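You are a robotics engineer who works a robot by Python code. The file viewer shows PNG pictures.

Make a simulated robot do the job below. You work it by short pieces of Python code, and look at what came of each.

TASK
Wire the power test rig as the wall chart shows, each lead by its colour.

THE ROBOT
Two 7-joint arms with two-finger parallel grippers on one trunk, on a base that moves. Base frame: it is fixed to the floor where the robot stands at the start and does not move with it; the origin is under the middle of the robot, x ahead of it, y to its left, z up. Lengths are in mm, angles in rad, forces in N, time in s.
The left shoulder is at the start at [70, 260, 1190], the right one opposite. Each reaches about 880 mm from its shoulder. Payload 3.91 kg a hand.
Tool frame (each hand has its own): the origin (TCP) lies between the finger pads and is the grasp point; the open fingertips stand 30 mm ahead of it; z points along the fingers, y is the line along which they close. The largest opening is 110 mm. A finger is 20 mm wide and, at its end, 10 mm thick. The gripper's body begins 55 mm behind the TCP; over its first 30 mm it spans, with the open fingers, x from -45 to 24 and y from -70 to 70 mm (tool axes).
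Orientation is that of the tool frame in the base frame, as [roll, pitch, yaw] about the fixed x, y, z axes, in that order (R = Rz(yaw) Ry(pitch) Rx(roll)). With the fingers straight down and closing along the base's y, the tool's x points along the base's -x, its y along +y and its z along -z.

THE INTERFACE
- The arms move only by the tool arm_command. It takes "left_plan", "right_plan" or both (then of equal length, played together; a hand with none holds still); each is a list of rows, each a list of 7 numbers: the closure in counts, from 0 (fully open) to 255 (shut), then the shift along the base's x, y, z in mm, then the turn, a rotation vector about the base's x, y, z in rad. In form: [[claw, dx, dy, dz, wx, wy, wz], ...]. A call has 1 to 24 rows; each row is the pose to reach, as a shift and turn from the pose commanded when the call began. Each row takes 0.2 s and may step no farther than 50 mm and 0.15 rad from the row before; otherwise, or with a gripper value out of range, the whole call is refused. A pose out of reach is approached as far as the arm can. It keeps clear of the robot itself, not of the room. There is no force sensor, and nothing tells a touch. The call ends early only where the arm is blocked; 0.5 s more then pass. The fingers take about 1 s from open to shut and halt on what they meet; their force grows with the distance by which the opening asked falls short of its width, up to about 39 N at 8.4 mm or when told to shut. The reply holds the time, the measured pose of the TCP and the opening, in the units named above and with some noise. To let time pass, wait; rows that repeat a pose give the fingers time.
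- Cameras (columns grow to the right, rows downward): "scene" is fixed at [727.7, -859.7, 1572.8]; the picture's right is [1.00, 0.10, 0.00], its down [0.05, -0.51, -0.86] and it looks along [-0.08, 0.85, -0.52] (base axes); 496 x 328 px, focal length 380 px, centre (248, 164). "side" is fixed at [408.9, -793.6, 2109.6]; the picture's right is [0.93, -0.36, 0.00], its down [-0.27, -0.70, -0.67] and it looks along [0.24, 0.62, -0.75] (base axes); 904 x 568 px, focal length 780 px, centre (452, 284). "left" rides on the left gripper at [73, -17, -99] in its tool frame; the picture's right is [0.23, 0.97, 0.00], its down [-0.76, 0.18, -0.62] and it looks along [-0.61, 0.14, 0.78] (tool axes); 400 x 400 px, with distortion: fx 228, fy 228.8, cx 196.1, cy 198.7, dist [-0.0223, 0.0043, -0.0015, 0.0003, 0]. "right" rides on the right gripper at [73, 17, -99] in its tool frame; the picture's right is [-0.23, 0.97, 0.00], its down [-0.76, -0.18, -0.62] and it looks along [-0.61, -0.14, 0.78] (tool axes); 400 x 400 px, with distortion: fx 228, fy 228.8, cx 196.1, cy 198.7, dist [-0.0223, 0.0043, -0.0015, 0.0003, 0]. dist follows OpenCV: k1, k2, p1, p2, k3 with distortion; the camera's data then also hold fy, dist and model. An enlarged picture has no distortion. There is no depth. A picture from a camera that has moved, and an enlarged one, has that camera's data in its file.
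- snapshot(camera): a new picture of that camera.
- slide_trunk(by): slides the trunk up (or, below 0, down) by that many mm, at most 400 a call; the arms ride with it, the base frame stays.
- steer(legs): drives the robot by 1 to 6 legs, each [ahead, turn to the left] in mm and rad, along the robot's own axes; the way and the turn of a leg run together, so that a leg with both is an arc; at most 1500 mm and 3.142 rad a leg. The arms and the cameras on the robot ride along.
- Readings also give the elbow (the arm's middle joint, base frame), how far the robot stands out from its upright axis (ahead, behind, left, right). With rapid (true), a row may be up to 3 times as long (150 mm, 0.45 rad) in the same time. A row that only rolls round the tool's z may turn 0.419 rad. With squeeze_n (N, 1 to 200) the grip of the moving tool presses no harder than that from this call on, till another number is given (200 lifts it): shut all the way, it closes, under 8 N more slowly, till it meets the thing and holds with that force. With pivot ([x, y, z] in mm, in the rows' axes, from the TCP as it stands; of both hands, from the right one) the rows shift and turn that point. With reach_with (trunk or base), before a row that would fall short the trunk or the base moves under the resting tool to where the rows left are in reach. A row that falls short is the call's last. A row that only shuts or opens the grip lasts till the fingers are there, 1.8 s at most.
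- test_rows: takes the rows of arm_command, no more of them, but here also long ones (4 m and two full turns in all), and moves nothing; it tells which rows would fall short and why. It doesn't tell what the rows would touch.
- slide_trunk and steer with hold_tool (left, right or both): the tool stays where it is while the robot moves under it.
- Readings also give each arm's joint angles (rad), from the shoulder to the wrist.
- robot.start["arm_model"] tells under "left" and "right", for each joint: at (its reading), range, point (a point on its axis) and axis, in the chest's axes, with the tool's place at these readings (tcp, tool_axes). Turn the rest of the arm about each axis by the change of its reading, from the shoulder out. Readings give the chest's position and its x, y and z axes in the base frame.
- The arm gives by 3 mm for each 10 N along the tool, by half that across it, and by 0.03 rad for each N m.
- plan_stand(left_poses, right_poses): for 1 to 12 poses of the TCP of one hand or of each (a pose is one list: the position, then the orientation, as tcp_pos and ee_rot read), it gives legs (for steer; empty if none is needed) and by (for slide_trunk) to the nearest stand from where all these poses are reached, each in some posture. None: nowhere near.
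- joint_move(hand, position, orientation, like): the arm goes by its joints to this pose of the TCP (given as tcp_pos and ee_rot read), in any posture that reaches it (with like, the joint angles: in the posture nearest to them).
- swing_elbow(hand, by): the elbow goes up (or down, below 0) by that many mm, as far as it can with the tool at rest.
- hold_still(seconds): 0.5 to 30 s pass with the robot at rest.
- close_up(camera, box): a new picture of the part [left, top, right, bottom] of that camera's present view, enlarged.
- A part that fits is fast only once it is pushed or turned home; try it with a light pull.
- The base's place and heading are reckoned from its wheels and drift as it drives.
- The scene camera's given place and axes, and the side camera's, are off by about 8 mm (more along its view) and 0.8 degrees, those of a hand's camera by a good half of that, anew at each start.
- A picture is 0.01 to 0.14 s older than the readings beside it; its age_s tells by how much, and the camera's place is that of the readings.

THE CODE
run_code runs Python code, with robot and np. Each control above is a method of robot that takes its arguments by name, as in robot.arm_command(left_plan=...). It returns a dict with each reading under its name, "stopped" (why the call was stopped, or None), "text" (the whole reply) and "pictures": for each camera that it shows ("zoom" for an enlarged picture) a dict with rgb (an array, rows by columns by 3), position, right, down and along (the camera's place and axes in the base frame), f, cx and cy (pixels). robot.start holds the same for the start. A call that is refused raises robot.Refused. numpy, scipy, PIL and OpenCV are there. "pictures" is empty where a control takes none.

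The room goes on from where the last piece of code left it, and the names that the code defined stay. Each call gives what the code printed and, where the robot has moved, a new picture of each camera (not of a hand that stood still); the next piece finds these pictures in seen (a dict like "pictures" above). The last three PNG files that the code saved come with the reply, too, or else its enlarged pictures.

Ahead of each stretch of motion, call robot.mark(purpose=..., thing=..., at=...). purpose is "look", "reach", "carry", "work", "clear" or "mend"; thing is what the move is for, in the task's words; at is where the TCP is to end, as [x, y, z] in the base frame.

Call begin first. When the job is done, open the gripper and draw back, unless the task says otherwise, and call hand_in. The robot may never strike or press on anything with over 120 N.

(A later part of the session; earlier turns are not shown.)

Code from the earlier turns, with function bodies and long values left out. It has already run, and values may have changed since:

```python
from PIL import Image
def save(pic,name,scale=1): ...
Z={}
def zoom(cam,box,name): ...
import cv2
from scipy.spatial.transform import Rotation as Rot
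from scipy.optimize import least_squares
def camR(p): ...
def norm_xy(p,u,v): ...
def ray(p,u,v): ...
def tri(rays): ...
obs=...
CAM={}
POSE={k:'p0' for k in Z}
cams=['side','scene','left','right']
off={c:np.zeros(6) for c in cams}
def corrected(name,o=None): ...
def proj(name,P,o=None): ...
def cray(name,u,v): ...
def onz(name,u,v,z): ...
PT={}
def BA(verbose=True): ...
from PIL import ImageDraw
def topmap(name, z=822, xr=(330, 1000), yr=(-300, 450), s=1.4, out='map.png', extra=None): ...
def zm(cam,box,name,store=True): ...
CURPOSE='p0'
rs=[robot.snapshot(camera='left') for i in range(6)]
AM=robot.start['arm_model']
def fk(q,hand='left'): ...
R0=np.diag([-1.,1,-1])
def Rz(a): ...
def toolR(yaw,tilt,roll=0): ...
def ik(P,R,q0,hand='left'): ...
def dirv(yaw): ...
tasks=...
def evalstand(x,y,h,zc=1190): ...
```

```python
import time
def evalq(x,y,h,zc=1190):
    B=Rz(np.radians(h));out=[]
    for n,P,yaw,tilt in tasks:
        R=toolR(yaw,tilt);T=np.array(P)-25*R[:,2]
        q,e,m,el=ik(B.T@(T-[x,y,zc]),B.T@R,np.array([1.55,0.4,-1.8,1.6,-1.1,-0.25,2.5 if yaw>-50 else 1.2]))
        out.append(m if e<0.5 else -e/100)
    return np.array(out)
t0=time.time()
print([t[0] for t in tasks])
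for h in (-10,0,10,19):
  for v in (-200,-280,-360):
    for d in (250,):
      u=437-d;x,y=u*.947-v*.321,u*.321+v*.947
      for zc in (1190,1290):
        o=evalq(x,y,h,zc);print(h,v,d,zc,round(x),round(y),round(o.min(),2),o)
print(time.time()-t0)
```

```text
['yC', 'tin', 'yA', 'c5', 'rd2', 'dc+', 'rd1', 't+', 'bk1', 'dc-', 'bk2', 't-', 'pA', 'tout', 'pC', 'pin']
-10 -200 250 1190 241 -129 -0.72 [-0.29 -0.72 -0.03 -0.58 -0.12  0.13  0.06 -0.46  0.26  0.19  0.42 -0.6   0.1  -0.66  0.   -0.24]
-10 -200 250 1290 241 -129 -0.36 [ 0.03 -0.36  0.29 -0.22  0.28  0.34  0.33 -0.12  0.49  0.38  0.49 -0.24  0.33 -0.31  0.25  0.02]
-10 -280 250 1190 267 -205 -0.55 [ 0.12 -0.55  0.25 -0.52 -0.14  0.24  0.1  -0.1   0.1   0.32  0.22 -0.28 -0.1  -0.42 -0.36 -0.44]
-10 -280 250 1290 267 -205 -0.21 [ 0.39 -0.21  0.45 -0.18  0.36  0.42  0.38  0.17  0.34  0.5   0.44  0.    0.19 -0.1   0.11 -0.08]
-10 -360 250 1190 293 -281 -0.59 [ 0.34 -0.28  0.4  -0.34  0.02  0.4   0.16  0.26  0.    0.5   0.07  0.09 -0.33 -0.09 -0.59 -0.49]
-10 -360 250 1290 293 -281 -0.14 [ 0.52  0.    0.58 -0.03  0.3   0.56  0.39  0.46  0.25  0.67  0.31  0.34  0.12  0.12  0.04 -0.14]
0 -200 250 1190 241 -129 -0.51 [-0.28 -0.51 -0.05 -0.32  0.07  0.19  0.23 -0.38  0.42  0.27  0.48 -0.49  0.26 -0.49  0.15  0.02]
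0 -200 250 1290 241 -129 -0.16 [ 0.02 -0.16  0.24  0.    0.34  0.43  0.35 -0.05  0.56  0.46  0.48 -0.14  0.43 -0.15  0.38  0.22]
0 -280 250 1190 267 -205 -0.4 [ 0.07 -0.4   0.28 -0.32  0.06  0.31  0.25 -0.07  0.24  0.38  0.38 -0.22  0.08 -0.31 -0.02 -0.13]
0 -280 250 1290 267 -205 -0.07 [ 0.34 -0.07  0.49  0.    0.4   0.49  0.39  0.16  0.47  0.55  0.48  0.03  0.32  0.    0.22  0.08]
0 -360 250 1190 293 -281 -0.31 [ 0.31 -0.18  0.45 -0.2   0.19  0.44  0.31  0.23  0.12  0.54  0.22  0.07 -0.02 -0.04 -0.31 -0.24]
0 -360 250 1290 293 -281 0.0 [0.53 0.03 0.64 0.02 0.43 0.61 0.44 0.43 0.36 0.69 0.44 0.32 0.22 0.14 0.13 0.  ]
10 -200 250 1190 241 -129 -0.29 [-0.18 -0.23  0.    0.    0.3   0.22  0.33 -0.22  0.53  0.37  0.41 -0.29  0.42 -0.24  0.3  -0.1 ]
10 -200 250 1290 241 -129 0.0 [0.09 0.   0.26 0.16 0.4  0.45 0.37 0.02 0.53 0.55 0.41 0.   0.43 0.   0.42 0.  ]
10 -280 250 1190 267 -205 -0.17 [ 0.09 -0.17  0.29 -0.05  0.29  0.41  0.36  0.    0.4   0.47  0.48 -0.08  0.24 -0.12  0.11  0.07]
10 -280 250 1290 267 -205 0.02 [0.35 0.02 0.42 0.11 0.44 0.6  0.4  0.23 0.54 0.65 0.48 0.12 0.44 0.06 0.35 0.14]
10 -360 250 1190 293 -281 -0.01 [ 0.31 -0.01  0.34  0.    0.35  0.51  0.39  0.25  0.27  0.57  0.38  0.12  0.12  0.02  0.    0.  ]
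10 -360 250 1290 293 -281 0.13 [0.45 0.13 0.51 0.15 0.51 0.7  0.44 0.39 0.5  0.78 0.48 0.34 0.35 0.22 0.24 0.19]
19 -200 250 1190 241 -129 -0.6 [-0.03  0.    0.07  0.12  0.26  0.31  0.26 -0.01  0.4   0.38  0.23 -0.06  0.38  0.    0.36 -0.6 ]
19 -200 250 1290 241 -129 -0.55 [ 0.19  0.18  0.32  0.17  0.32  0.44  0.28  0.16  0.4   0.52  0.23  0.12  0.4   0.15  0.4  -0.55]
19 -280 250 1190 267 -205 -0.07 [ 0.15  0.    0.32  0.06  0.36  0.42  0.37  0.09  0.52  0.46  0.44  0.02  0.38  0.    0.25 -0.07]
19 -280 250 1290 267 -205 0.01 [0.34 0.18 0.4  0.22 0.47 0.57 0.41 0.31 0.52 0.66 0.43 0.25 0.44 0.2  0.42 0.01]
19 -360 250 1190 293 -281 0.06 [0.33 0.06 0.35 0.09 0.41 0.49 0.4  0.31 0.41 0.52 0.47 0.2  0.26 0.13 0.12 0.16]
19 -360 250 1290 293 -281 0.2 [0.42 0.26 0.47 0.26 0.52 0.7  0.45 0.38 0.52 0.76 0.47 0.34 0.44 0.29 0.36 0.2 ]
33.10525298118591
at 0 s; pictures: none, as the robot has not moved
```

```python
t0=time.time()
for h,v,d in [(0,-200,250),(5,-240,260),(10,-240,260),(10,-300,260),(15,-300,270),(15,-360,270),(19,-400,280)]:
      u=437-d;x,y=u*.947-v*.321,u*.321+v*.947
      for zc in (1340,1400):
        o=evalq(x,y,h,zc);print(h,v,d,zc,round(x),round(y),round(o.min(),2),o)
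print(time.time()-t0)
# robot front extents from the pictures
for n,uv in [('c_base',(140,45)),('c_base',(100,90)),('s_base',(160,225)),('s_base',(188,525))]: print(n,cray(n,*uv))
```

```text
0 -200 250 1340 241 -129 0.0 [0.26 0.   0.44 0.13 0.65 0.54 0.41 0.1  0.58 0.57 0.5  0.01 0.46 0.   0.44 0.22]
0 -200 250 1400 241 -129 0.18 [0.48 0.18 0.64 0.28 0.66 0.7  0.59 0.3  0.63 0.73 0.53 0.25 0.51 0.22 0.5  0.18]
5 -240 260 1340 245 -170 0.13 [0.36 0.13 0.45 0.2  0.66 0.65 0.44 0.3  0.57 0.69 0.49 0.21 0.46 0.14 0.45 0.2 ]
5 -240 260 1400 245 -170 0.16 [0.49 0.23 0.61 0.32 0.67 0.81 0.61 0.4  0.61 0.85 0.52 0.32 0.51 0.27 0.5  0.16]
10 -240 260 1340 245 -170 0.08 [0.35 0.21 0.43 0.22 0.59 0.71 0.45 0.3  0.55 0.75 0.48 0.26 0.46 0.22 0.44 0.08]
10 -240 260 1400 245 -170 -0.06 [ 0.5   0.28  0.58  0.4   0.58  0.87  0.55  0.4   0.58  0.91  0.48  0.35  0.49  0.28  0.49 -0.06]
10 -300 260 1340 264 -227 0.24 [0.43 0.24 0.54 0.24 0.68 0.76 0.47 0.37 0.56 0.82 0.49 0.32 0.46 0.27 0.45 0.25]
10 -300 260 1400 264 -227 0.22 [0.59 0.29 0.68 0.33 0.72 0.92 0.61 0.52 0.59 0.98 0.52 0.44 0.51 0.32 0.51 0.22]
15 -300 270 1340 254 -230 0.12 [0.42 0.26 0.48 0.27 0.66 0.75 0.48 0.37 0.54 0.82 0.48 0.33 0.46 0.29 0.45 0.12]
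15 -300 270 1400 254 -230 0.02 [0.56 0.35 0.63 0.41 0.63 0.97 0.59 0.5  0.57 0.97 0.5  0.47 0.5  0.35 0.49 0.02]
15 -360 270 1340 274 -287 0.28 [0.5  0.3  0.58 0.3  0.7  0.87 0.51 0.44 0.55 0.9  0.49 0.39 0.47 0.33 0.46 0.28]
15 -360 270 1400 274 -287 0.24 [0.63 0.36 0.7  0.38 0.77 0.99 0.64 0.58 0.57 1.01 0.51 0.53 0.51 0.39 0.52 0.24]
19 -400 280 1340 277 -328 0.26 [0.52 0.34 0.55 0.33 0.71 0.85 0.53 0.48 0.53 0.85 0.48 0.44 0.47 0.37 0.47 0.26]
19 -400 280 1400 277 -328 0.05 [0.65 0.43 0.69 0.44 0.79 0.96 0.64 0.62 0.55 0.96 0.5  0.58 0.51 0.45 0.51 0.05]
29.62221884727478
c_base (array([ 727.91, -863.48, 1577.31]), array([-0.45,  0.78, -0.43]))
c_base (array([ 727.91, -863.48, 1577.31]), array([-0.5 ,  0.72, -0.48]))
s_base (array([ 412.42, -788.4 , 2103.95]), array([-0.19,  0.65, -0.74]))
s_base (array([ 412.42, -788.4 , 2103.95]), array([-0.22,  0.48, -0.85]))
at 0 s; pictures: none, as the robot has not moved
```

```python
from scipy.spatial.transform import Slerp
LAST={k:v for k,v in robot.start.items() if k!='pictures'}
def upd(r):
    for k,v in r.items():
        if k!='pictures': LAST[k]=v
    return r
def pose(hand='left'):
    return np.array(LAST[hand+'_tcp_pos'],float),Rot.from_euler('xyz',LAST[hand+'_ee_rot']).as_matrix()
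def mkrows(P0,Rr0,way,claw0,step=38,astep=0.12,blend=35,slow=True):
    # way: list of (P,R,claw); rounded corners, eased end
    Ps=[np.array(P0,float)]+[np.array(w[0],float) for w in way]
    Rs=Rot.from_matrix([Rr0]+[w[1] for w in way]);Cs=[claw0]+[w[2] for w in way]
    n=len(Ps);sl=Slerp(np.arange(n),Rs)
    ts=np.linspace(0,n-1,200*(n-1)+1)
    P=np.array([np.interp(ts,np.arange(n),np.array(Ps)[:,i]) for i in range(3)]).T
    for i in range(1,n-1):
        a=min(0.5,blend/max(1e-6,np.linalg.norm(Ps[i]-Ps[i-1])));b=min(0.5,blend/max(1e-6,np.linalg.norm(Ps[i+1]-Ps[i])))
        A=Ps[i]+(Ps[i-1]-Ps[i])*a;Bp=Ps[i]+(Ps[i+1]-Ps[i])*b
        m=(ts>=i-a)&(ts<=i+b);s=np.where(ts[m]<i,0.5*(ts[m]-(i-a))/a,0.5+0.5*(ts[m]-i)/b)[:,None]
        P[m]=(1-s)**2*A+2*s*(1-s)*Ps[i]+s**2*Bp
    R=sl(ts);C=np.interp(ts,np.arange(n),Cs)
    d=np.maximum(np.linalg.norm(np.diff(P,axis=0),axis=1)/step,(R[1:]*R[:-1].inv()).magnitude()/astep)+1e-9
    S=np.concatenate([[0],np.cumsum(d)])
    N=max(1,int(np.ceil(S[-1]+(1 if slow and S[-1]>1.5 else 0))))
    w=np.ones(N)
    if slow and N>2: w[0]=0.6;w[-1]=0.4
    ss=np.cumsum(w)/w.sum()*S[-1]
    rows=[]
    for s_ in ss:
        j=min(len(ts)-1,int(np.searchsorted(S,s_-1e-9)))
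        rows.append([float(round(C[j]))]+list(P[j]-P0)+list((R[j]*Rs[0].inv()).as_rotvec()))
    rows[-1]=[float(round(Cs[-1]))]+list(Ps[-1]-P0)+list((Rs[-1]*Rs[0].inv()).as_rotvec())
    return [[float(x) for x in r] for r in rows]
P,R=pose('right')
for tgt in [(170,-500,930),(200,-470,950),(130,-540,900)]:
    rows=mkrows(P,R,[(tgt,R,0)],0)
    t=robot.test_rows(right_plan=rows);print(tgt,len(rows),t['text'])
print(t.keys())
```

```text
(170, -500, 930) 10 right hand would fall short: row 8, 9, 10 (row 8: joint 2, 4 at its end (1 is at the shoulder); short by 8.0 mm and 0.0 rad; the last pose is in reach with the trunk moved by 50.0 mm; with reach_with the robot looks for a place from which the rows are in reach)
(200, -470, 950) 9 right hand would fall short: row 7, 8, 9 (row 7: joint 2, 4 at its end (1 is at the shoulder); short by 19.0 mm and 0.0 rad; the last pose is in reach with the trunk moved by 100.0 mm; with reach_with the robot looks for a place from which the rows are in reach)
(130, -540, 900) 11 every row is in reach
dict_keys(['stopped', 'text', 'every row is in reach', 'pictures'])
at 0 s; pictures: scene, side
```

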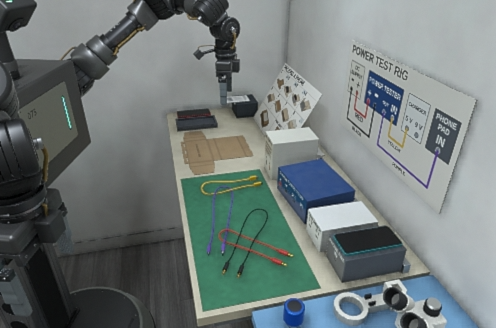

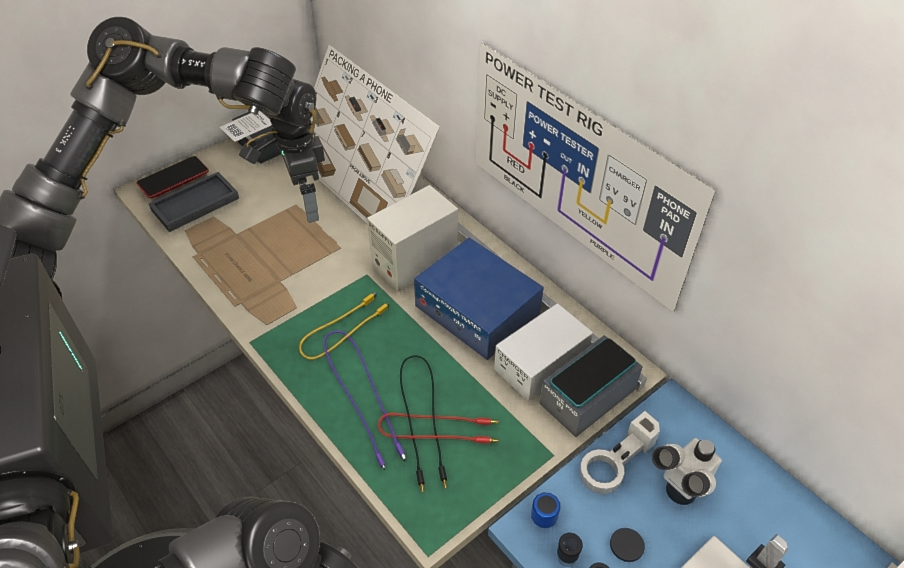

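```python
P,R=pose('right')
robot.mark(purpose='reach',thing='power test rig',at=[130,-545,900])
r=upd(robot.arm_command(right_plan=mkrows(P,R,[((130,-545,900),R,0)],0,step=45)));print(r['stopped'],r['right_tcp_pos'],r['right_elbow'],r['stands out'])
robot.mark(purpose='reach',thing='power test rig',at=[750,185,1324])
r=upd(robot.slide_trunk(by=170));print(r['text'])
```

```text
None [131.2, -547.1, 902.1] [-29.6, -598.9, 1328.4] [607.0, 284.0, 511.0, 666.0]
t: 5.2
left_tcp_pos: [553.4, 316.7, 1323.4]
left_ee_rot: [3.141, 0.001, 3.142]
left_gripper_width: 110.2
left_joint angles: [2.318, 0.524, -2.168, 1.501, -1.459, 0.639, 2.389]
left_elbow: [333.9, 429.3, 1579.7]
right_tcp_pos: [132.4, -546.7, 1070.7]
right_ee_rot: [-3.14, 0.0, 3.141]
right_gripper_width: 109.8
right_joint angles: [0.668, 2.119, -1.391, 2.426, -0.829, -0.145, 1.864]
right_elbow: [-31.5, -597.1, 1498.9]
trunk travel left (down, up): [-870.0, 70.0]
robot x, y, heading: [-2.3, 5.0, 0.001]
stands out: [607.0, 284.0, 510.0, 666.0]
chest position: [0.2, -0.2, 1359.8]
chest axes: [[1.0, 0.0, -0.0004], [0.0, 1.0, 0.0002], [0.0004, -0.0002, 1.0]]
at 5 s; pictures: scene, right, left, side
```

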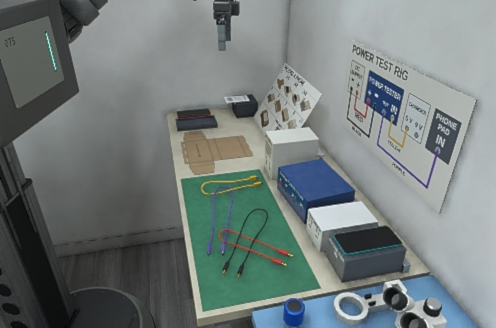

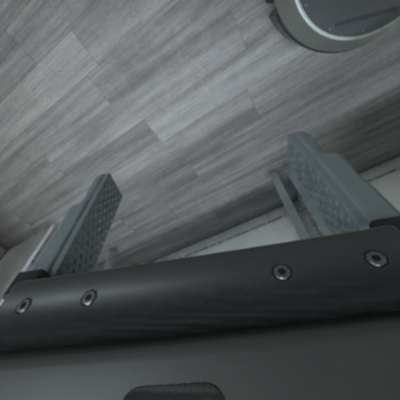

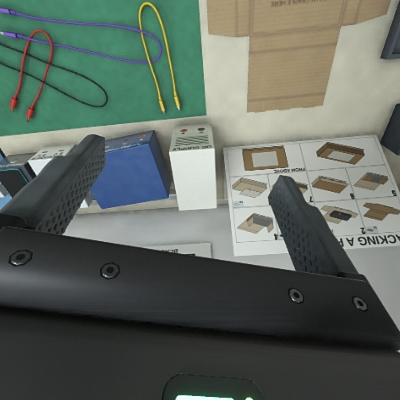

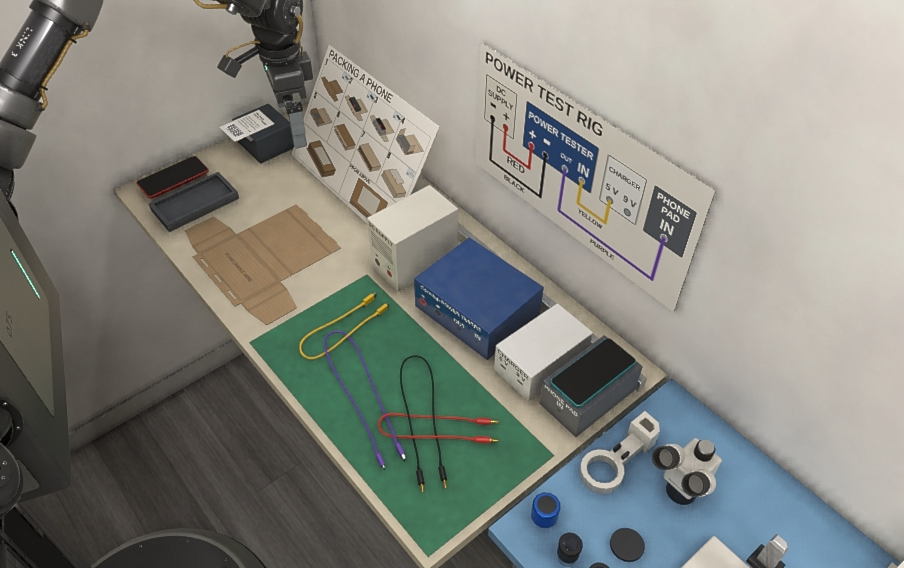

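```python
CURPOSE='p1'
z=zm('left',[130,90,220,180],'l1_dev'); print(z['position'],z['along'].tolist(),z['right'].tolist())
print(seen['left']['position'])
z=zm('left',[0,60,80,140],'l1_red')
for k in ['dc-','dc+','t+','t-','matFL']: print(k,proj('l1_dev',PT[k]))
for k in ['rd1tip','rd2tip']: print(k,proj('l1_red',PT[k]))
robot.mark(purpose='reach',thing='power test rig',at=[750,188,1324])
r=upd(robot.steer(legs=[[0,-0.711],[348,0],[0,0.885]]));print(r['text'])
```

```text
[ 478.5  303.4 1421.5] [0.606, 0.1415, -0.7828] [-0.2272, 0.9738, 0.0001]
[ 478.5  303.4 1421.5]
dc- [307.25 177.12]
dc+ [230.76 183.25]
t+ [ 47.   210.58]
t- [-23.49 225.56]
matFL [331.22 116.51]
rd1tip [131.98 307.38]
rd2tip [ 48.53 260.91]
t: 12.0
left_tcp_pos: [728.7, 202.7, 1324.6]
left_ee_rot: [3.14, 0.0, -2.923]
left_gripper_width: 110.2
left_joint angles: [2.318, 0.524, -2.166, 1.499, -1.463, 0.639, 2.388]
left_elbow: [490.0, 259.9, 1580.7]
right_tcp_pos: [503.6, -731.8, 1073.4]
right_ee_rot: [3.141, -0.001, -2.923]
right_gripper_width: 109.8
right_joint angles: [0.667, 2.121, -1.389, 2.428, -0.829, -0.145, 1.866]
right_elbow: [356.8, -820.1, 1496.9]
trunk travel left (down, up): [-870.0, 70.0]
robot x, y, heading: [258.3, -225.2, 0.221]
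stands out: [607.0, 284.0, 511.0, 665.0]
chest position: [258.1, -227.1, 1359.5]
chest axes: [[0.9764, 0.2159, -0.0002], [-0.2159, 0.9764, -0.0003], [0.0001, 0.0003, 1.0]]
at 12 s; pictures: scene, right, left, side, l1_dev.png, l1_red.png
```

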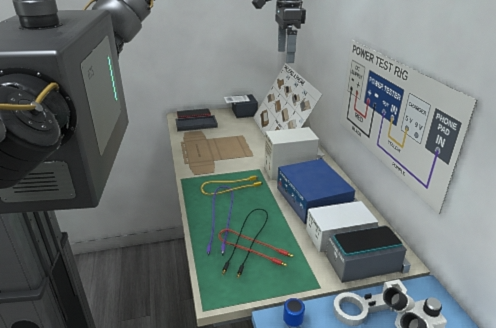

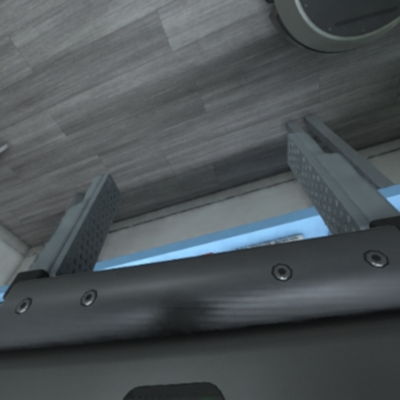

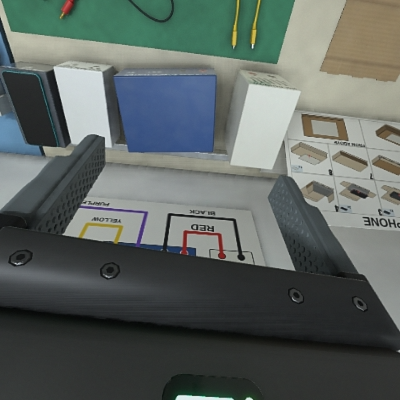

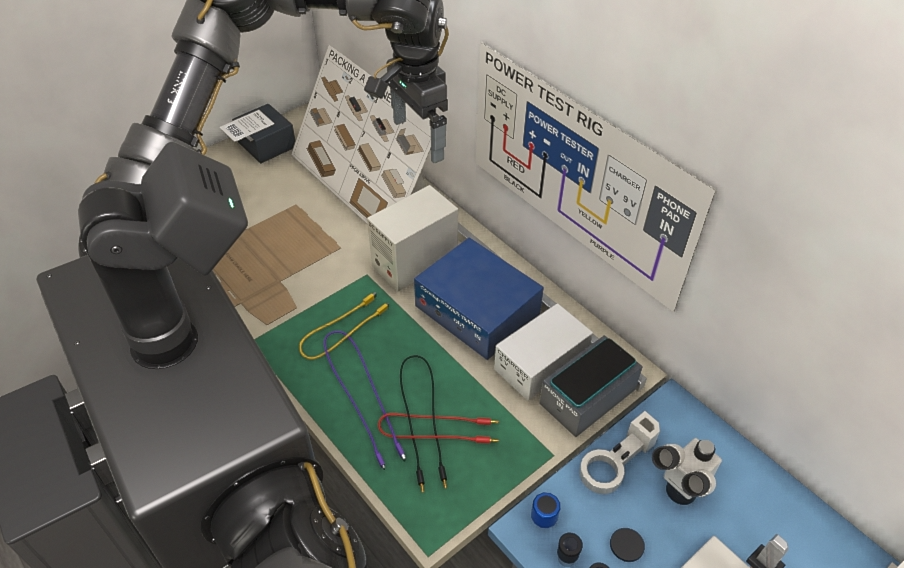

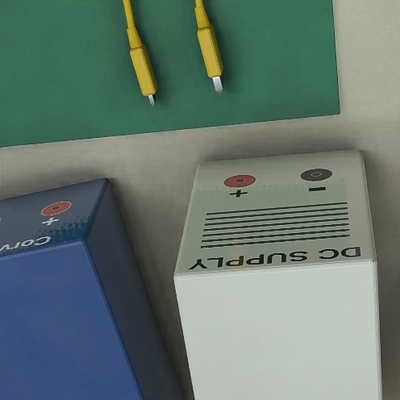

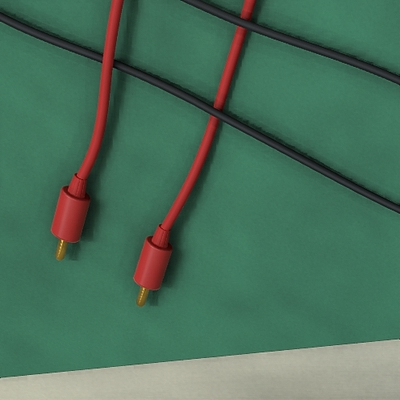

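```python
CURPOSE='p2'
z=zm('left',[220,15,300,95],'l2_a')
z=zm('left',[35,0,115,80],'l2_b')
z=zm('left',[110,55,225,170],'l2_c')
for k in ['dc-','dc+','matFL']: print(k,proj('l2_a',PT[k]))
for k in ['rd1tip','rd2tip','c5','c9']: print(k,proj('l2_b',PT[k]))
for k in ['ttopL','t+','t-','tout','tin']: print(k,proj('l2_c',PT[k]))
```

```text
dc- [227.2  332.27]
dc+ [133.55 317.66]
matFL [253.58 273.14]
rd1tip [113.7  106.91]
rd2tip [19.86  8.79]
c5 [295.44 348.06]
c9 [185.67 333.74]
ttopL [349.89  90.78]
t+ [306.66  70.07]
t- [237.63  69.64]
tout [143.6   68.11]
tin [65.07 67.06]
at 12 s; pictures: l2_a.png, l2_b.png, l2_c.png
```

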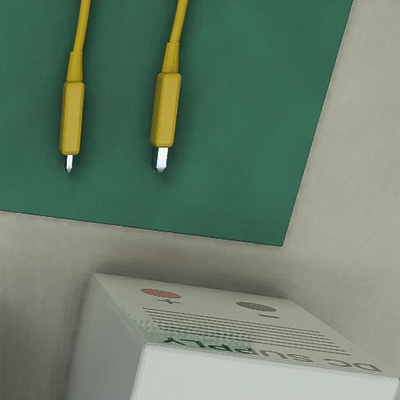

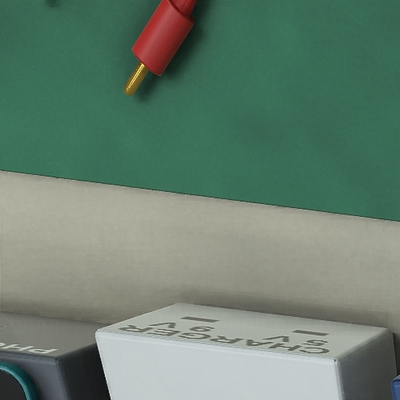

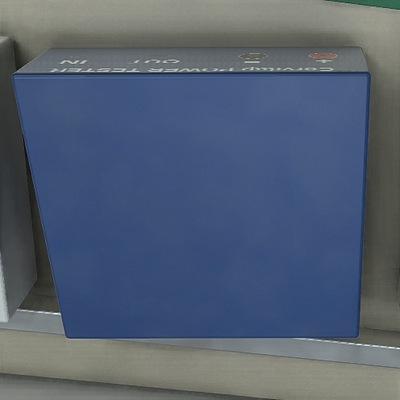

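```python
del obs['ttopL']
def addobs(name,d):
    for k,uv in d.items():
        obs.setdefault(k,[]); obs[k]=[o for o in obs[k] if o[0]!=name]+[(name,uv[0],uv[1])]
addobs('l1_dev',{'dc-':(316,174),'dc+':(239,181),'t+':(55,208),'matFL':(339.5,113.5)})
addobs('l1_red',{'rd1tip':(141.5,304),'rd2tip':(60,259.5)})
addobs('l2_a',{'dc-':(256,306.5),'dc+':(161,293),'matFL':(283,246)})
addobs('l2_b',{'rd1tip':(128,94),'c5':(310,333),'c9':(201,319)})
addobs('l2_c',{'t+':(322,55.5),'t-':(253,56)})
drift=np.zeros(3); PN={}
def pkey(name): return (CAM[name],POSE[name]) if CAM[name] in('left','right') else None
def corrected(name,par=None):
    O,D,N=(off,drift,PN) if par is None else par
    p=Z[name]
    if '_R' not in p: p['_R']=camR(p)
    R=p['_R'];c=np.array(p['position'],float);k=pkey(name)
    if k in N: c=c+N[k][:3];R=Rot.from_rotvec(N[k][3:]).as_matrix()@R
    o=O[CAM[name]];c=c+R@o[:3];R=R@Rot.from_rotvec(o[3:]).as_matrix()
    if k is None or k[1] in('p0','p1'):
        ca,sa=np.cos(D[2]),np.sin(D[2]);Q=np.array([[ca,-sa,0],[sa,ca,0],[0,0,1]]);c0=np.array([750,100,0.])
        c=Q@(c-c0)+c0+[D[0],D[1],0];R=Q@R
    return c,R
def projcR(p,c,R,P):
    q=(np.atleast_2d(P)-c)@R; x=q[:,:2]/q[:,2:]
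    if p.get('dist') is not None:
        k1,k2,p1,p2,k3=p['dist']; r2=(x**2).sum(1); s=1+k1*r2+k2*r2**2
        x=np.stack([x[:,0]*s+2*p1*x[:,0]*x[:,1]+p2*(r2+2*x[:,0]**2), x[:,1]*s+p1*(r2+2*x[:,1]**2)+2*p2*x[:,0]*x[:,1]],1)
    uv=np.stack([x[:,0]*p['f']+p['cx'],x[:,1]*p.get('fy',p['f'])+p['cy']],1)
    return uv[0] if np.ndim(P)==1 else uv
def proj(name,P,par=None): return projcR(Z[name],*corrected(name,par),P)
EXTRA=[]
def BA(verbose=True,only=None):
    global drift
    keys=list(obs);names=sorted({o[0] for k in keys for o in obs[k]});pk=sorted({pkey(n) for n in names if pkey(n)})
    x0=np.concatenate([off[c] for c in cams]+[drift]+[PN.get(k,np.zeros(6)) for k in pk]+[PT[k] if k in PT else tri([cray(n,u,v) for n,u,v in obs[k]])[0] for k in keys])
    b=27+6*len(pk)
    byname={n:([i for i,k in enumerate(keys) for o in obs[k] if o[0]==n],np.array([o[1:] for k in keys for o in obs[k] if o[0]==n],float)) for n in names}
    wt=np.array([2.0 if 'tip' in k else 0.7 for k in keys])
    def un(x): return ({c:x[6*i:6*i+6] for i,c in enumerate(cams)},x[24:27],{k:x[27+6*i:33+6*i] for i,k in enumerate(pk)}),x[b:].reshape(-1,3)
    def res(x):
        par,PP=un(x);P=dict(zip(keys,PP));r=[]
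        for c in cams:
            s=np.array([5,5,10,.008,.008,.008]) if c in('side','scene') else np.array([2.7,2.7,5,.0045,.0045,.0045])
            r+=list(par[0][c]/s)
        r+=list(par[1]/[30,30,.05])
        for k in pk: r+=list(par[2][k]/[1,1,1,.001,.001,.001])
        for n in names:
            idx,uv=byname[n];r+=list(((proj(n,PP[idx],par)-uv)/wt[idx,None]).ravel())
        m=[P[k][2] for k in keys if k.startswith('mat')]
        r+=[(a-np.mean(m))/0.2 for a in m]
        for a,b_ in [('dc-','dc+'),('t+','t-'),('t+','tout'),('tout','tin'),('c5','c9')]:
            r.append((P[a][2]-P[b_][2])/0.15)
        d=P['tin']-P['t+'];d=d/np.linalg.norm(d)
        for k in('t-','tout'): r.append(np.cross(P[k]-P['t+'],d)[2]/0.3)
        for k in ['bk1tip','bk2tip','rd1tip','rd2tip']: r.append((P[k][2]-np.mean(m)-7)/2)
        for f in EXTRA: r+=list(f(P,par))
        return np.array(r)
    s=least_squares(res,x0,x_scale='jac')
    par,PP=un(s.x);off.update(par[0]);drift=par[1];PN.update(par[2]);PT.update(dict(zip(keys,PP)))
    sd=np.sqrt(np.diag(np.linalg.inv(s.jac.T@s.jac)))
    if verbose:
        for i,c in enumerate(cams): print(c,off[c][:3],np.degrees(off[c][3:]),'sd',sd[6*i:6*i+3],np.degrees(sd[6*i+3:6*i+6]))
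        print('drift',drift[:2],np.degrees(drift[2]),'cost',s.cost,len(s.fun)-len(s.x))
        for k in pk[-6:]: print(k,PN[k][:3],PN[k][3:]*1000)
        for i,k in enumerate(keys):
            if only is None or k in only: print(k,PT[k],sd[b+3*i:b+3*i+3],[np.round(proj(n,PT[k])-[u,v],1).tolist() for n,u,v in obs[k]][-7:])
    return s
s=BA()
```

```text
side [2.94 0.53 6.46] [ 0.01  0.23 -0.1 ] sd [4.12 4.22 6.12] [0.17 0.17 0.21]
scene [-0.03 -2.73 -5.79] [0.35 0.56 0.1 ] sd [3.48 3.28 5.3 ] [0.13 0.17 0.21]
left [ 1.02 -1.85 -1.29] [ 0.06 -0.32 -0.23] sd [2.53 2.29 4.02] [0.2  0.18 0.17]
right [-0.31  1.11  1.25] [-0.09 -0.05  0.06] sd [2.52 2.32 4.26] [0.23 0.23 0.24]
drift [-7.51  2.91] 0.6638863153227351 cost 14.956091884910478 72
('left', 'p0') [-0.85  1.25  0.05] [0.55 0.41 0.21]
('left', 'p1') [ 0.59 -1.16  0.14] [-0.69 -0.37 -0.22]
('left', 'p2') [ 0.01 -0.   -0.31] [-0.18 -0.1  -0.  ]
('right', 'p0') [ 0.14 -0.08  0.06] [-0.02 -0.08 -0.07]
dc- [678.77 362.73 862.04] [3.61 4.03 3.95] [[-0.1, 0.1], [0.1, -0.1], [-0.0, 0.1], [-0.4, 0.3], [0.4, -0.0]]
dc+ [692.88 321.11 862.06] [3.55 3.89 3.95] [[-0.3, -0.1], [0.1, 0.9], [0.0, 0.4], [0.1, -0.4], [-0.2, 0.1]]
t+ [734.93 220.25 862.21] [3.43 3.59 3.86] [[0.3, 0.1], [0.4, 0.3], [0.1, -0.0], [0.0, 0.1], [0.7, -0.3]]
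t- [754.24 180.7  862.2 ] [3.39 3.51 3.86] [[-0.2, -0.1], [0.3, -0.1], [-0.1, -0.1], [-0.3, -0.3]]
tout [780.12 126.56 862.19] [3.35 3.42 3.86] [[-0.1, 0.2], [0.4, -0.4]]
tin [801.84  81.54 862.18] [3.34 3.35 3.87] [[0.1, -0.1], [-0.1, -0.1]]
c5 [827.4    9.06 861.48] [3.32 3.3  3.93] [[0.4, 0.2], [-0.2, -0.9], [0.4, -0.3]]
c9 [843.35 -35.83 861.48] [3.32 3.27 3.94] [[-0.4, 0.0], [-0.0, 0.4], [-0.3, 0.6]]
pin [ 886.15 -118.43  860.54] [3.41 3.31 4.09] [[0.2, -0.2], [-0.5, 0.3]]
matFL [654.56 371.26 823.25] [3.68 4.15 4.13] [[0.2, -0.2], [-0.4, -0.3], [0.3, -0.4], [-0.0, -0.0], [-0.6, 0.1]]
bk1tip [ 598.96 -171.42  830.31] [3.26 3.4  4.3 ] [[0.4, -0.5], [-1.2, 0.9], [0.1, -0.1]]
bk2tip [ 639.39 -178.1   830.37] [3.26 3.32 4.27] [[-0.2, -0.4], [-0.2, 0.8], [-0.2, 0.5]]
rd1tip [780.19 -85.77 829.78] [3.37 3.37 4.15] [[0.8, -0.5], [0.1, 0.1], [-0.1, 1.1], [0.5, -1.1]]
rd2tip [ 763.67 -122.27  830.3 ] [3.38 3.42 4.19] [[0.3, -1.0], [0.2, 0.3], [-0.1, -0.7]]
matFR [ 850.17 -183.64  823.24] [3.44 3.3  4.13] [[-0.2, 0.3], [0.4, -0.3]]
matNL [373.   272.08 823.23] [3.88 4.21 4.13] [[0.1, 0.0], [-0.2, -0.2]]
at 12 s; pictures: none, as the robot has not moved
```

```python
TP={}
def keep(): TP[CURPOSE]=pose('left')+(LAST['left_gripper_width'],)
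keep()
def toolfromcam(name):
    # tool pose implied by the camera's place in this picture (with fitted pose noise)
    p=Z[name];R=camR(p);c=np.array(p['position'],float);k=pkey(name)
    if k in PN: c=c+PN[k][:3];R=Rot.from_rotvec(PN[k][3:]).as_matrix()@R
    Rt=R@RC.T;return c-Rt@CC,Rt
CC=np.array([73.,-17,-99])
RC=R0.T@camR(Z['l_dc']);print(RC.round(4).tolist())
RC=Rot.from_matrix([R0.T@camR(Z['l_dc']),R0.T@camR(Z['l1_dev']),pose()[1].T@camR(Z['l2_a'])]).mean().as_matrix();print(RC.round(4).tolist())
def overlay(name,polys,out=None,scale=2):
    im=Image.fromarray(np.array(Z[name]['rgb']).astype(np.uint8));im=im.resize((im.width*scale,im.height*scale),Image.BICUBIC);d=ImageDraw.Draw(im)
    for pl,col in polys:
        uv=(np.atleast_2d(proj(name,np.array(pl,float))))*scale
        if len(uv)==1: d.line([uv[0][0]-5,uv[0][1],uv[0][0]+5,uv[0][1]],fill=col);d.line([uv[0][0],uv[0][1]-5,uv[0][0],uv[0][1]+5],fill=col)
        else: d.line([tuple(x) for x in uv],fill=col,width=1)
    im.save((out or name)+'.png')
def fingers(P,R,w):
    out=[]
    for s in(-1,1):
        out.append(([P+R@np.array(p) for p in [(10,s*w/2,-30),(10,s*w/2,30),(-10,s*w/2,30),(-10,s*w/2,-30)]],(255,0,0)))
        out.append(([P+R@np.array(p) for p in [(10,s*w/2,30),(10,s*(w/2+10),30),(-10,s*(w/2+10),30),(-10,s*w/2,30)]],(255,255,0)))
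    return out
zm('left',[30,110,150,230],'l2_fa',False);zm('left',[240,160,360,280],'l2_fb',False);zm('scene',[255,10,325,70],'c2_f',False)
P,R=toolfromcam('l2_fa');print(P,pose()[0])
overlay('l2_fa',fingers(P,R,110));overlay('l2_fb',fingers(P,R,110));overlay('c2_f',fingers(P,R,110))
```

```text
[[0.2268, -0.7615, -0.6072], [0.974, 0.1781, 0.1403], [0.0013, -0.6232, 0.782]]
[[0.227, -0.7617, -0.6068], [0.9739, 0.1781, 0.1408], [0.0009, -0.623, 0.7823]]
[ 728.23  204.34 1323.96] [ 728.7  202.7 1324.6]
at 12 s; pictures: l2_fa.png, l2_fb.png, c2_f.png
```

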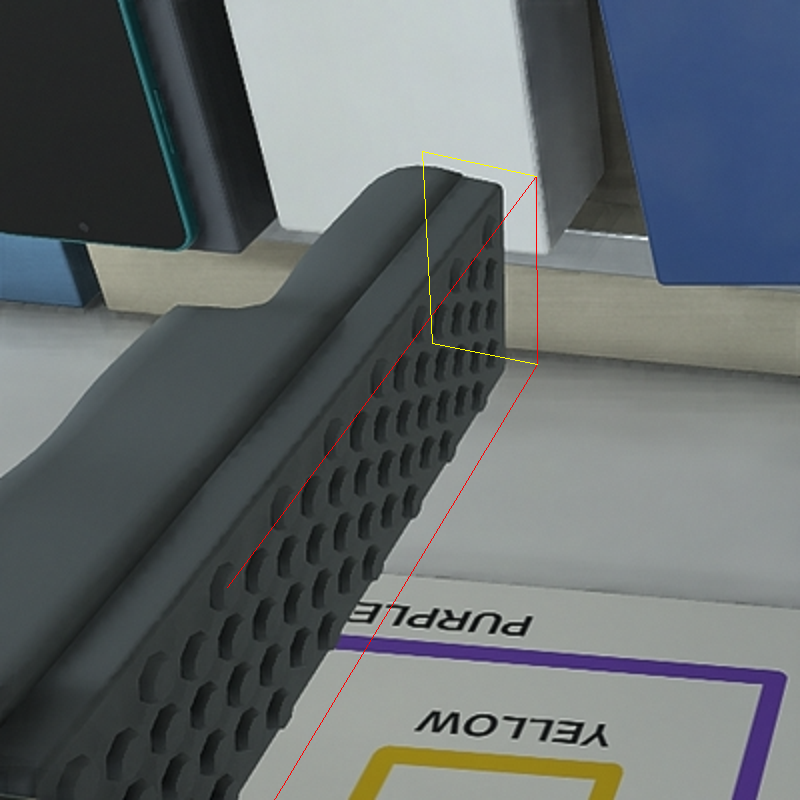

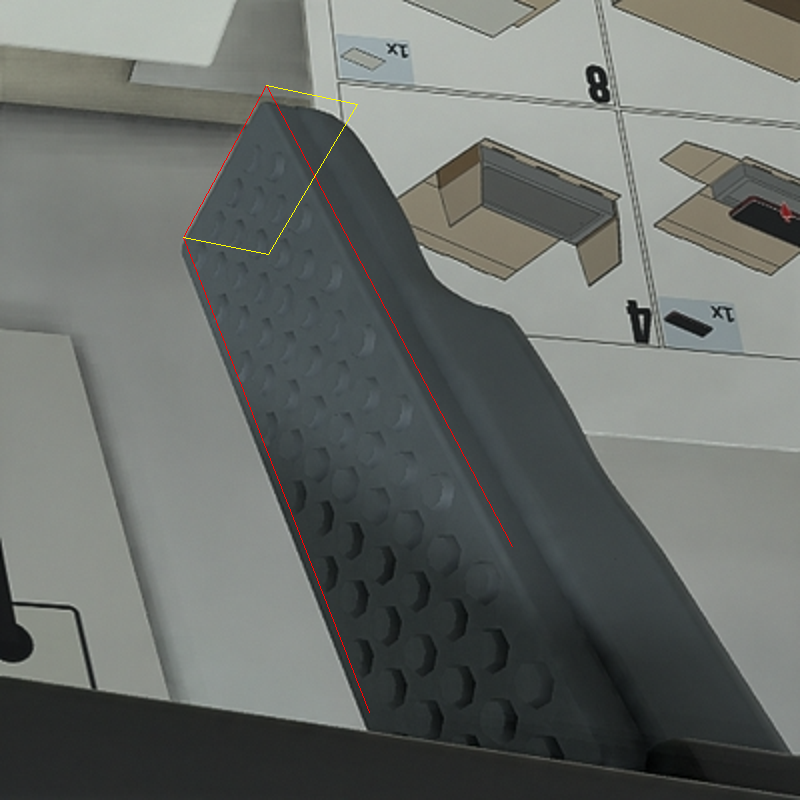

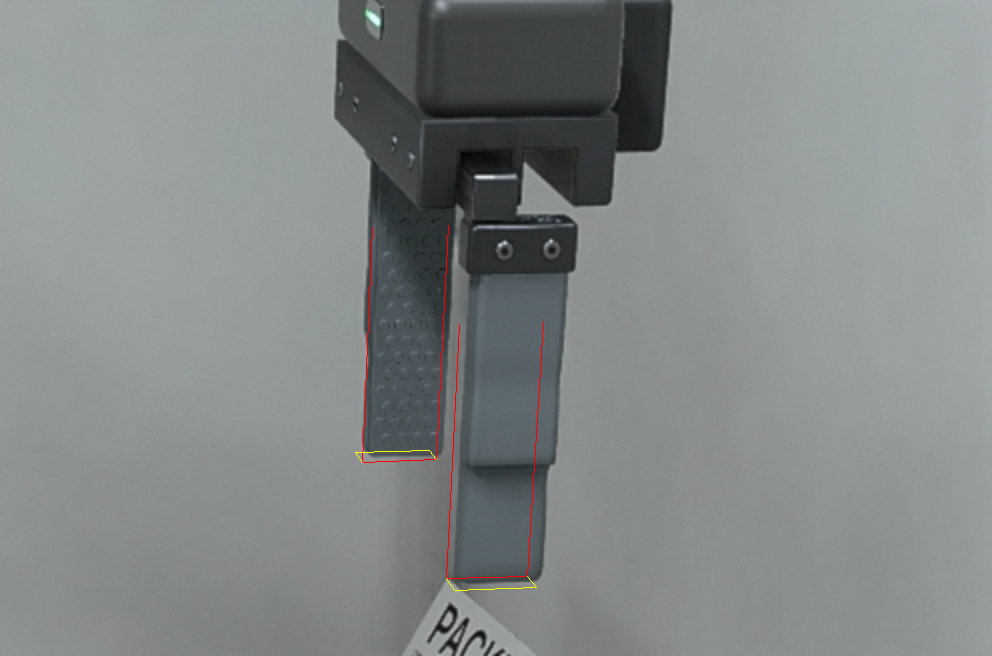

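```python
def toolpose(name,par=None):
    N=PN if par is None else par[2]
    p=Z[name]
    if '_R' not in p: p['_R']=camR(p)
    R=p['_R'];c=np.array(p['position'],float);k=pkey(name)
    if k in N: c=c+N[k][:3];R=Rot.from_rotvec(N[k][3:]).as_matrix()@R
    Rt=R@RC.T;return c-Rt@CC,Rt
FOBS=[('l2_fa','l2_fa',(9.7,-55.4,30),(251.5,92),2),('l2_fa','l2_fa',(-9.7,-55.4,30),(252.5,186),2),
      ('l2_fb','l2_fb',(9.7,55.4,30),(131,50.5),2),('l2_fb','l2_fb',(-9.7,55.4,30),(90.5,124),2),
      ('c2_f','l2_fa',(0,-63.5,30),(249,289.5),2),('c2_f','l2_fa',(0,55.4,30),(201.5,227.3),1.5)]
def fres(P,par):
    r=[]
    for n,h,pt,uv,sg in FOBS:
        T,R=toolpose(h,par);r+=list((proj(n,T+R@np.array(pt),par)-uv)/sg)
    return r
EXTRA=[fres]
s=BA(only=['tin','c5','matFL','dc+']);print(np.array(fres(None,None)))
```

```text
side [2.12 0.48 8.21] [-0.01  0.25 -0.15] sd [3.82 4.12 5.45] [0.15 0.14 0.16]
scene [ 0.26 -1.85 -4.59] [0.32 0.55 0.06] sd [2.8  2.42 4.88] [0.11 0.13 0.16]
left [ 2.53 -3.15  1.26] [ 0.09 -0.28 -0.27] sd [0.53 0.49 0.5 ] [0.17 0.17 0.12]
right [-0.44  0.49  1.23] [-0.04 -0.06  0.02] sd [2.49 2.18 4.15] [0.22 0.23 0.24]
drift [-8.16  2.68] 0.6550080311132722 cost 15.997734588064954 84
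('left', 'p0') [-0.84  1.24  0.1 ] [0.52 0.39 0.25]
('left', 'p1') [ 0.66 -1.16  0.19] [-0.71 -0.43 -0.23]
('left', 'p2') [ 0.01 -0.   -0.31] [-0.23 -0.06 -0.  ]
('right', 'p0') [ 0.07 -0.08  0.  ] [-0.03 -0.03 -0.05]
dc+ [692.27 322.69 859.12] [1.59 1.99 2.26] [[-0.3, -0.1], [0.1, 0.9], [0.0, 0.4], [0.0, -0.4], [-0.2, 0.1]]
tin [801.49  83.12 859.2 ] [1.69 1.82 2.15] [[0.1, -0.1], [-0.1, -0.1]]
c5 [827.16  10.68 858.39] [1.76 1.87 2.27] [[0.4, 0.2], [-0.2, -0.8], [0.4, -0.3]]
matFL [653.9  372.84 820.24] [1.67 2.22 2.51] [[0.1, -0.1], [-0.4, -0.3], [0.3, -0.4], [-0.0, -0.0], [-0.6, 0.2]]
[-0.04  0.3   0.25 -0.4   0.02 -0.34 -0.18  0.33 -0.07  0.29 -0.06 -0.35]
at 12 s; pictures: none, as the robot has not moved
```

```python
def T3(lst):
    P,e=tri([cray(n,u,v) for n,u,v in lst]);return P,np.array(e)
yAb=T3([('s_yel',317,261),('l2_a',169,74)]);yAf=T3([('s_yel',426,180),('l2_a',162.5,147)])
yCb=T3([('s_yel',490,388),('l2_a',74,83)]);yCf=T3([('s_yel',599,307),('l2_a',70,153)])
for b,f in[(yAb,yAf),(yCb,yCf)]:
    d=f[0]-b[0];print(b,f,np.linalg.norm(d),np.degrees(np.arctan2(d[1],d[0])))
DIM={'A':dict(L=26,W=16,T=8,l=12,w=12,t=4.5),'C':dict(L=25,W=12,T=6.5,l=6.5,w=8.3,t=2.5)}
def plugR(yaw,pitch=0,roll=0): return Rot.from_euler('ZYX',[yaw,-pitch,roll],degrees=True).as_matrix()
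def boxl(F,R,x0,x1,W,T,col):
    o=[]
    for x in(x0,x1): o.append(([F+R@np.array(p) for p in [(x,-W/2,-T/2),(x,W/2,-T/2),(x,W/2,T/2),(x,-W/2,T/2),(x,-W/2,-T/2)]],col))
    for a in(-1,1):
        for b in(-1,1): o.append(([F+R@np.array([x,a*W/2,b*T/2]) for x in(x0,x1)],col))
    return o
def plugl(kind,F,R):
    D=DIM[kind];F=np.array(F,float)
    return boxl(F,R,-D['L'],0,D['W'],D['T'],(255,0,0))+boxl(F,R,0,D['l'],D['w'],D['t'],(0,255,255))
ZM=PT['matFL'][2]
pl=[]
for kind,b,f in[('A',yAb,yAf),('C',yCb,yCf)]:
    d=f[0]-b[0];F=f[0].copy();F[2]=ZM+DIM[kind]['W']/2
    pl+=plugl(kind,F,plugR(np.degrees(np.arctan2(d[1],d[0])),0,90))
overlay('s_yel',pl,'o1',1);overlay('l2_a',pl,'o2',2)
```

```text
(array([623.9 , 285.05, 837.82]), array([0.42, 0.42])) (array([646.34, 297.26, 836.59]), array([0.17, 0.17])) 25.583457108011526 28.545008320058187
(array([643.72, 251.39, 834.05]), array([0.25, 0.25])) (array([665.88, 262.8 , 833.33]), array([0.16, 0.16])) 24.935802678463812 27.252715542912302
at 12 s; pictures: o1.png, o2.png
```

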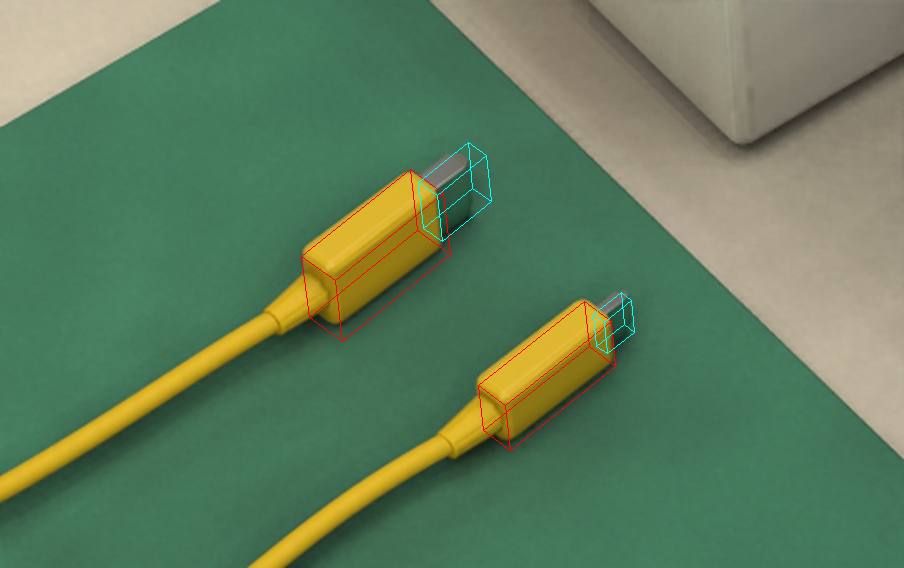

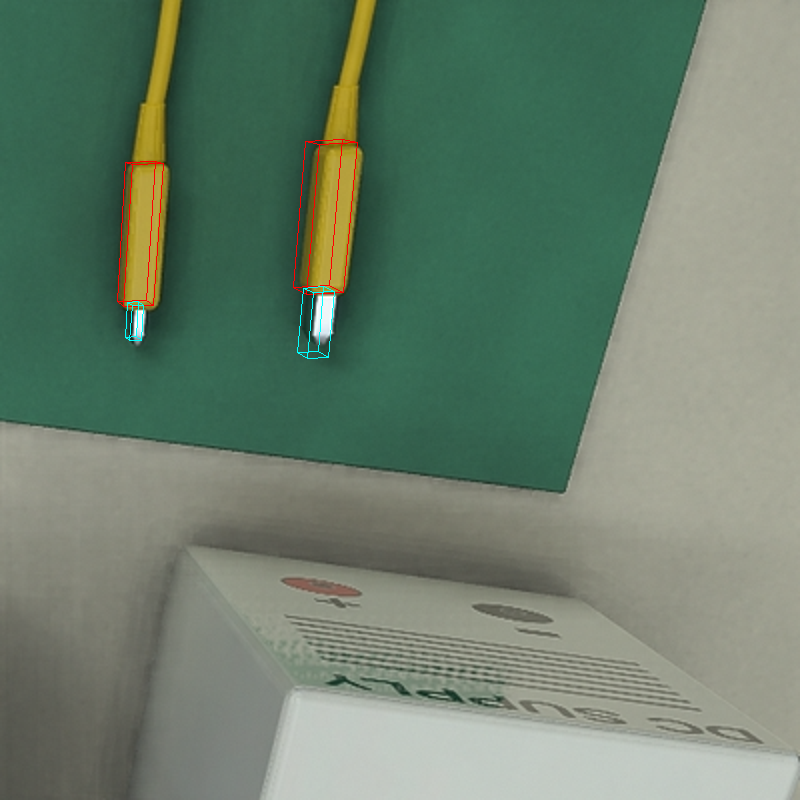

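```python
Pc,Rc=toolpose('l2_a');Pm,Rm=pose()
CMD={'P':(Pc+Pm)/2,'R':Rot.from_matrix([Rc,Rm]).mean().as_matrix(),'claw':0}
NP=[2];LOG={}
def run(rows,test=False,**kw):
    global CURPOSE
    if test:
        t=robot.test_rows(left_plan=rows);print(len(rows),t['text']);return t
    r=upd(robot.arm_command(left_plan=rows,**kw))
    CMD['P']=CMD['P']+np.array(rows[-1][1:4]);CMD['R']=Rot.from_rotvec(rows[-1][4:]).as_matrix()@CMD['R'];CMD['claw']=rows[-1][0]
    NP[0]+=1;CURPOSE='p%d'%NP[0];keep();LOG[CURPOSE]=(CMD['P'].copy(),CMD['R'].copy())
    P,R=pose()
    print(CURPOSE,'rows',len(rows),'stopped',r['stopped'],'t',r['t'],'cmd',CMD['P'],'err',P-CMD['P'],Rot.from_matrix(R@CMD['R'].T).as_rotvec()*1000,'w',r['left_gripper_width'],'q',r['left_joint angles'],'chest',r['chest position'])
    if r['stopped'] or 'short' in r['text']: print(r['text'])
    return r
def go(way,test=False,step=38,astep=0.12,blend=35,slow=True,**kw):
    rows=mkrows(CMD['P'],CMD['R'],way,CMD['claw'],step,astep,blend,slow)
    return run(rows,test,**kw)
def cnt(w): return int(round(255*(1-w/110.)))
def latv(yaw): return dirv(yaw+90)
UP=np.array([0,0,1.])
R=toolR(28,8)
tip=697.5*dirv(28)-60.65*latv(28)+UP*(821+42)
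T=tip-30*R[:,2];print(T)
way=[(T+[-5,-5,110],R,255),(T,R,255)]
t=go(way,test=True)
if t['every row is in reach']:
    robot.mark(purpose='reach',thing='yellow lead plugs',at=list(map(float,T)))
    r=go(way)
```

```text
[640.64 271.95 892.71]
13 every row is in reach
at 12 s; pictures: scene, side
```

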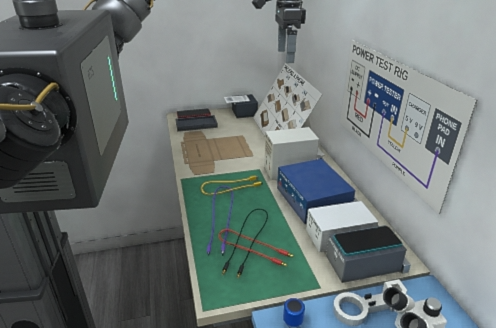

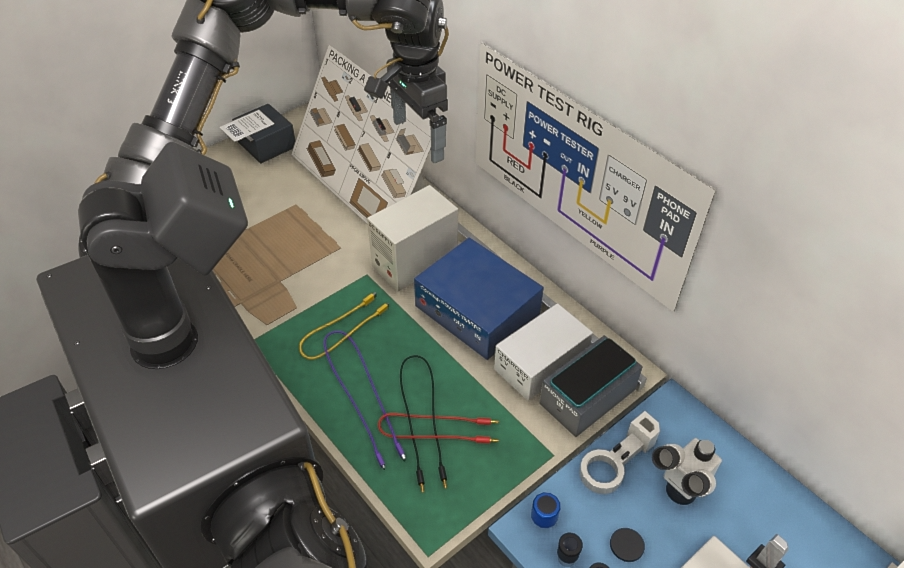

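```python
print(repr(t['every row is in reach']))
def ok(way,**kw):
    rows=mkrows(CMD['P'],CMD['R'],way,CMD['claw'],**kw);t=robot.test_rows(left_plan=rows)
    good='every row is in reach' in t['text']
    if not good: print(t['text'])
    return good
def mark(p,thing,T): robot.mark(purpose=p,thing=thing,at=[round(float(x),1) for x in T])
mark('reach','yellow lead plugs',T)
r=go(way)
```

```text
''
p3 rows 13 stopped None t 15.0 cmd [640.64 271.95 892.71] err [-1.14  0.05  1.39] [-1.28  1.16 -3.18] w 0.0 q [1.391, 0.887, -2.089, 1.681, -0.848, -0.297, 2.585] chest [257.0, -226.8, 1363.4]
at 15 s; pictures: scene, left, side
```

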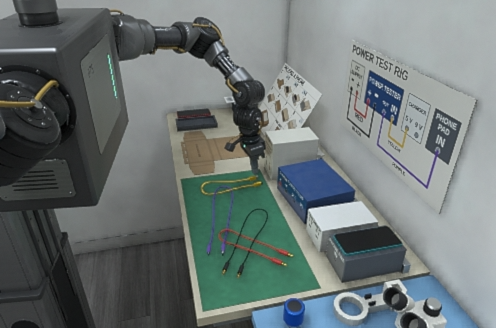

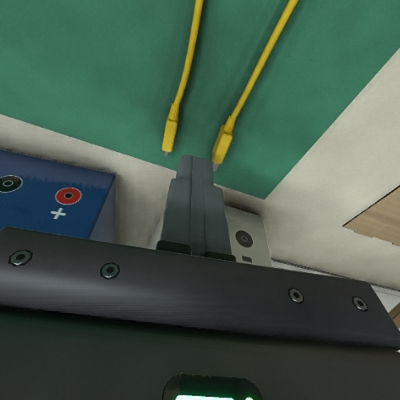

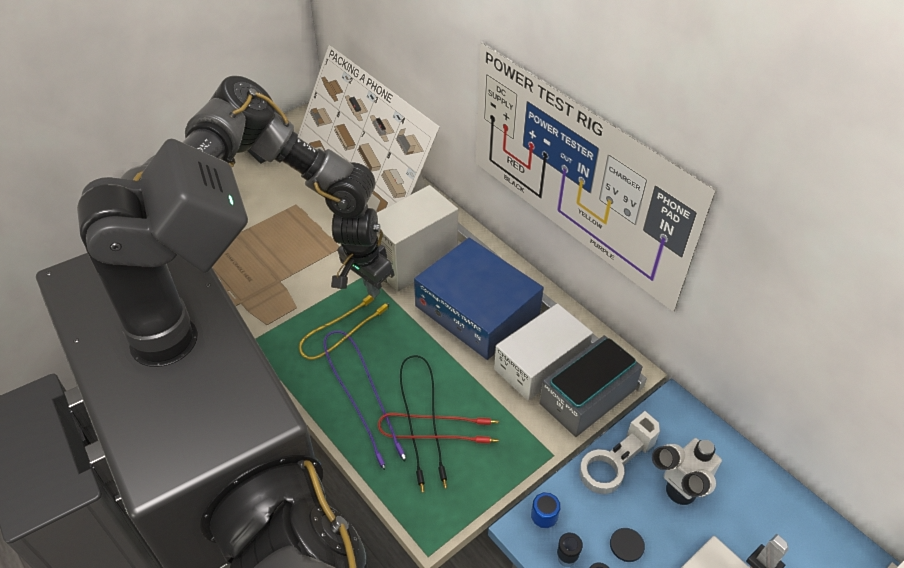

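```python
zm('left',[150,100,250,200],'l3_a',False);zm('left',[0,160,90,250],'l3_b',False);zm('left',[215,175,295,255],'l3_c',False)
zm('scene',[225,150,300,200],'c3_f',False);zm('side',[340,265,420,325],'s3_f',False)
def crop_show(names,out,scale=1):
    ims=[Image.fromarray(np.array(Z[n]['rgb']).astype(np.uint8)) for n in names]
    W=sum(i.width for i in ims);H=max(i.height for i in ims);im=Image.new('RGB',(W,H));x=0
    for i in ims: im.paste(i,(x,0));x+=i.width
    im.resize((W*scale,H*scale),Image.BICUBIC).save(out+'.png')
crop_show(['l3_b','l3_c'],'o3')
P,R=toolpose('l3_a');print(P)
overlay('l3_a',fingers(P,R,0)+pl,'o1');overlay('c3_f',fingers(P,R,0)+pl,'o2')
for k in ['t+','t-']: print(k,proj('l3_b',PT[k]))
for k in ['dc-','matFL']: print(k,proj('l3_c',PT[k]))
```

```text
[640.83 273.09 895.1 ]
t+ [303.25 155.56]
t- [ 35.52 102.54]
dc- [143.39 315.44]
matFL [244.59 120.31]
at 15 s; pictures: o3.png, o1.png, o2.png
```

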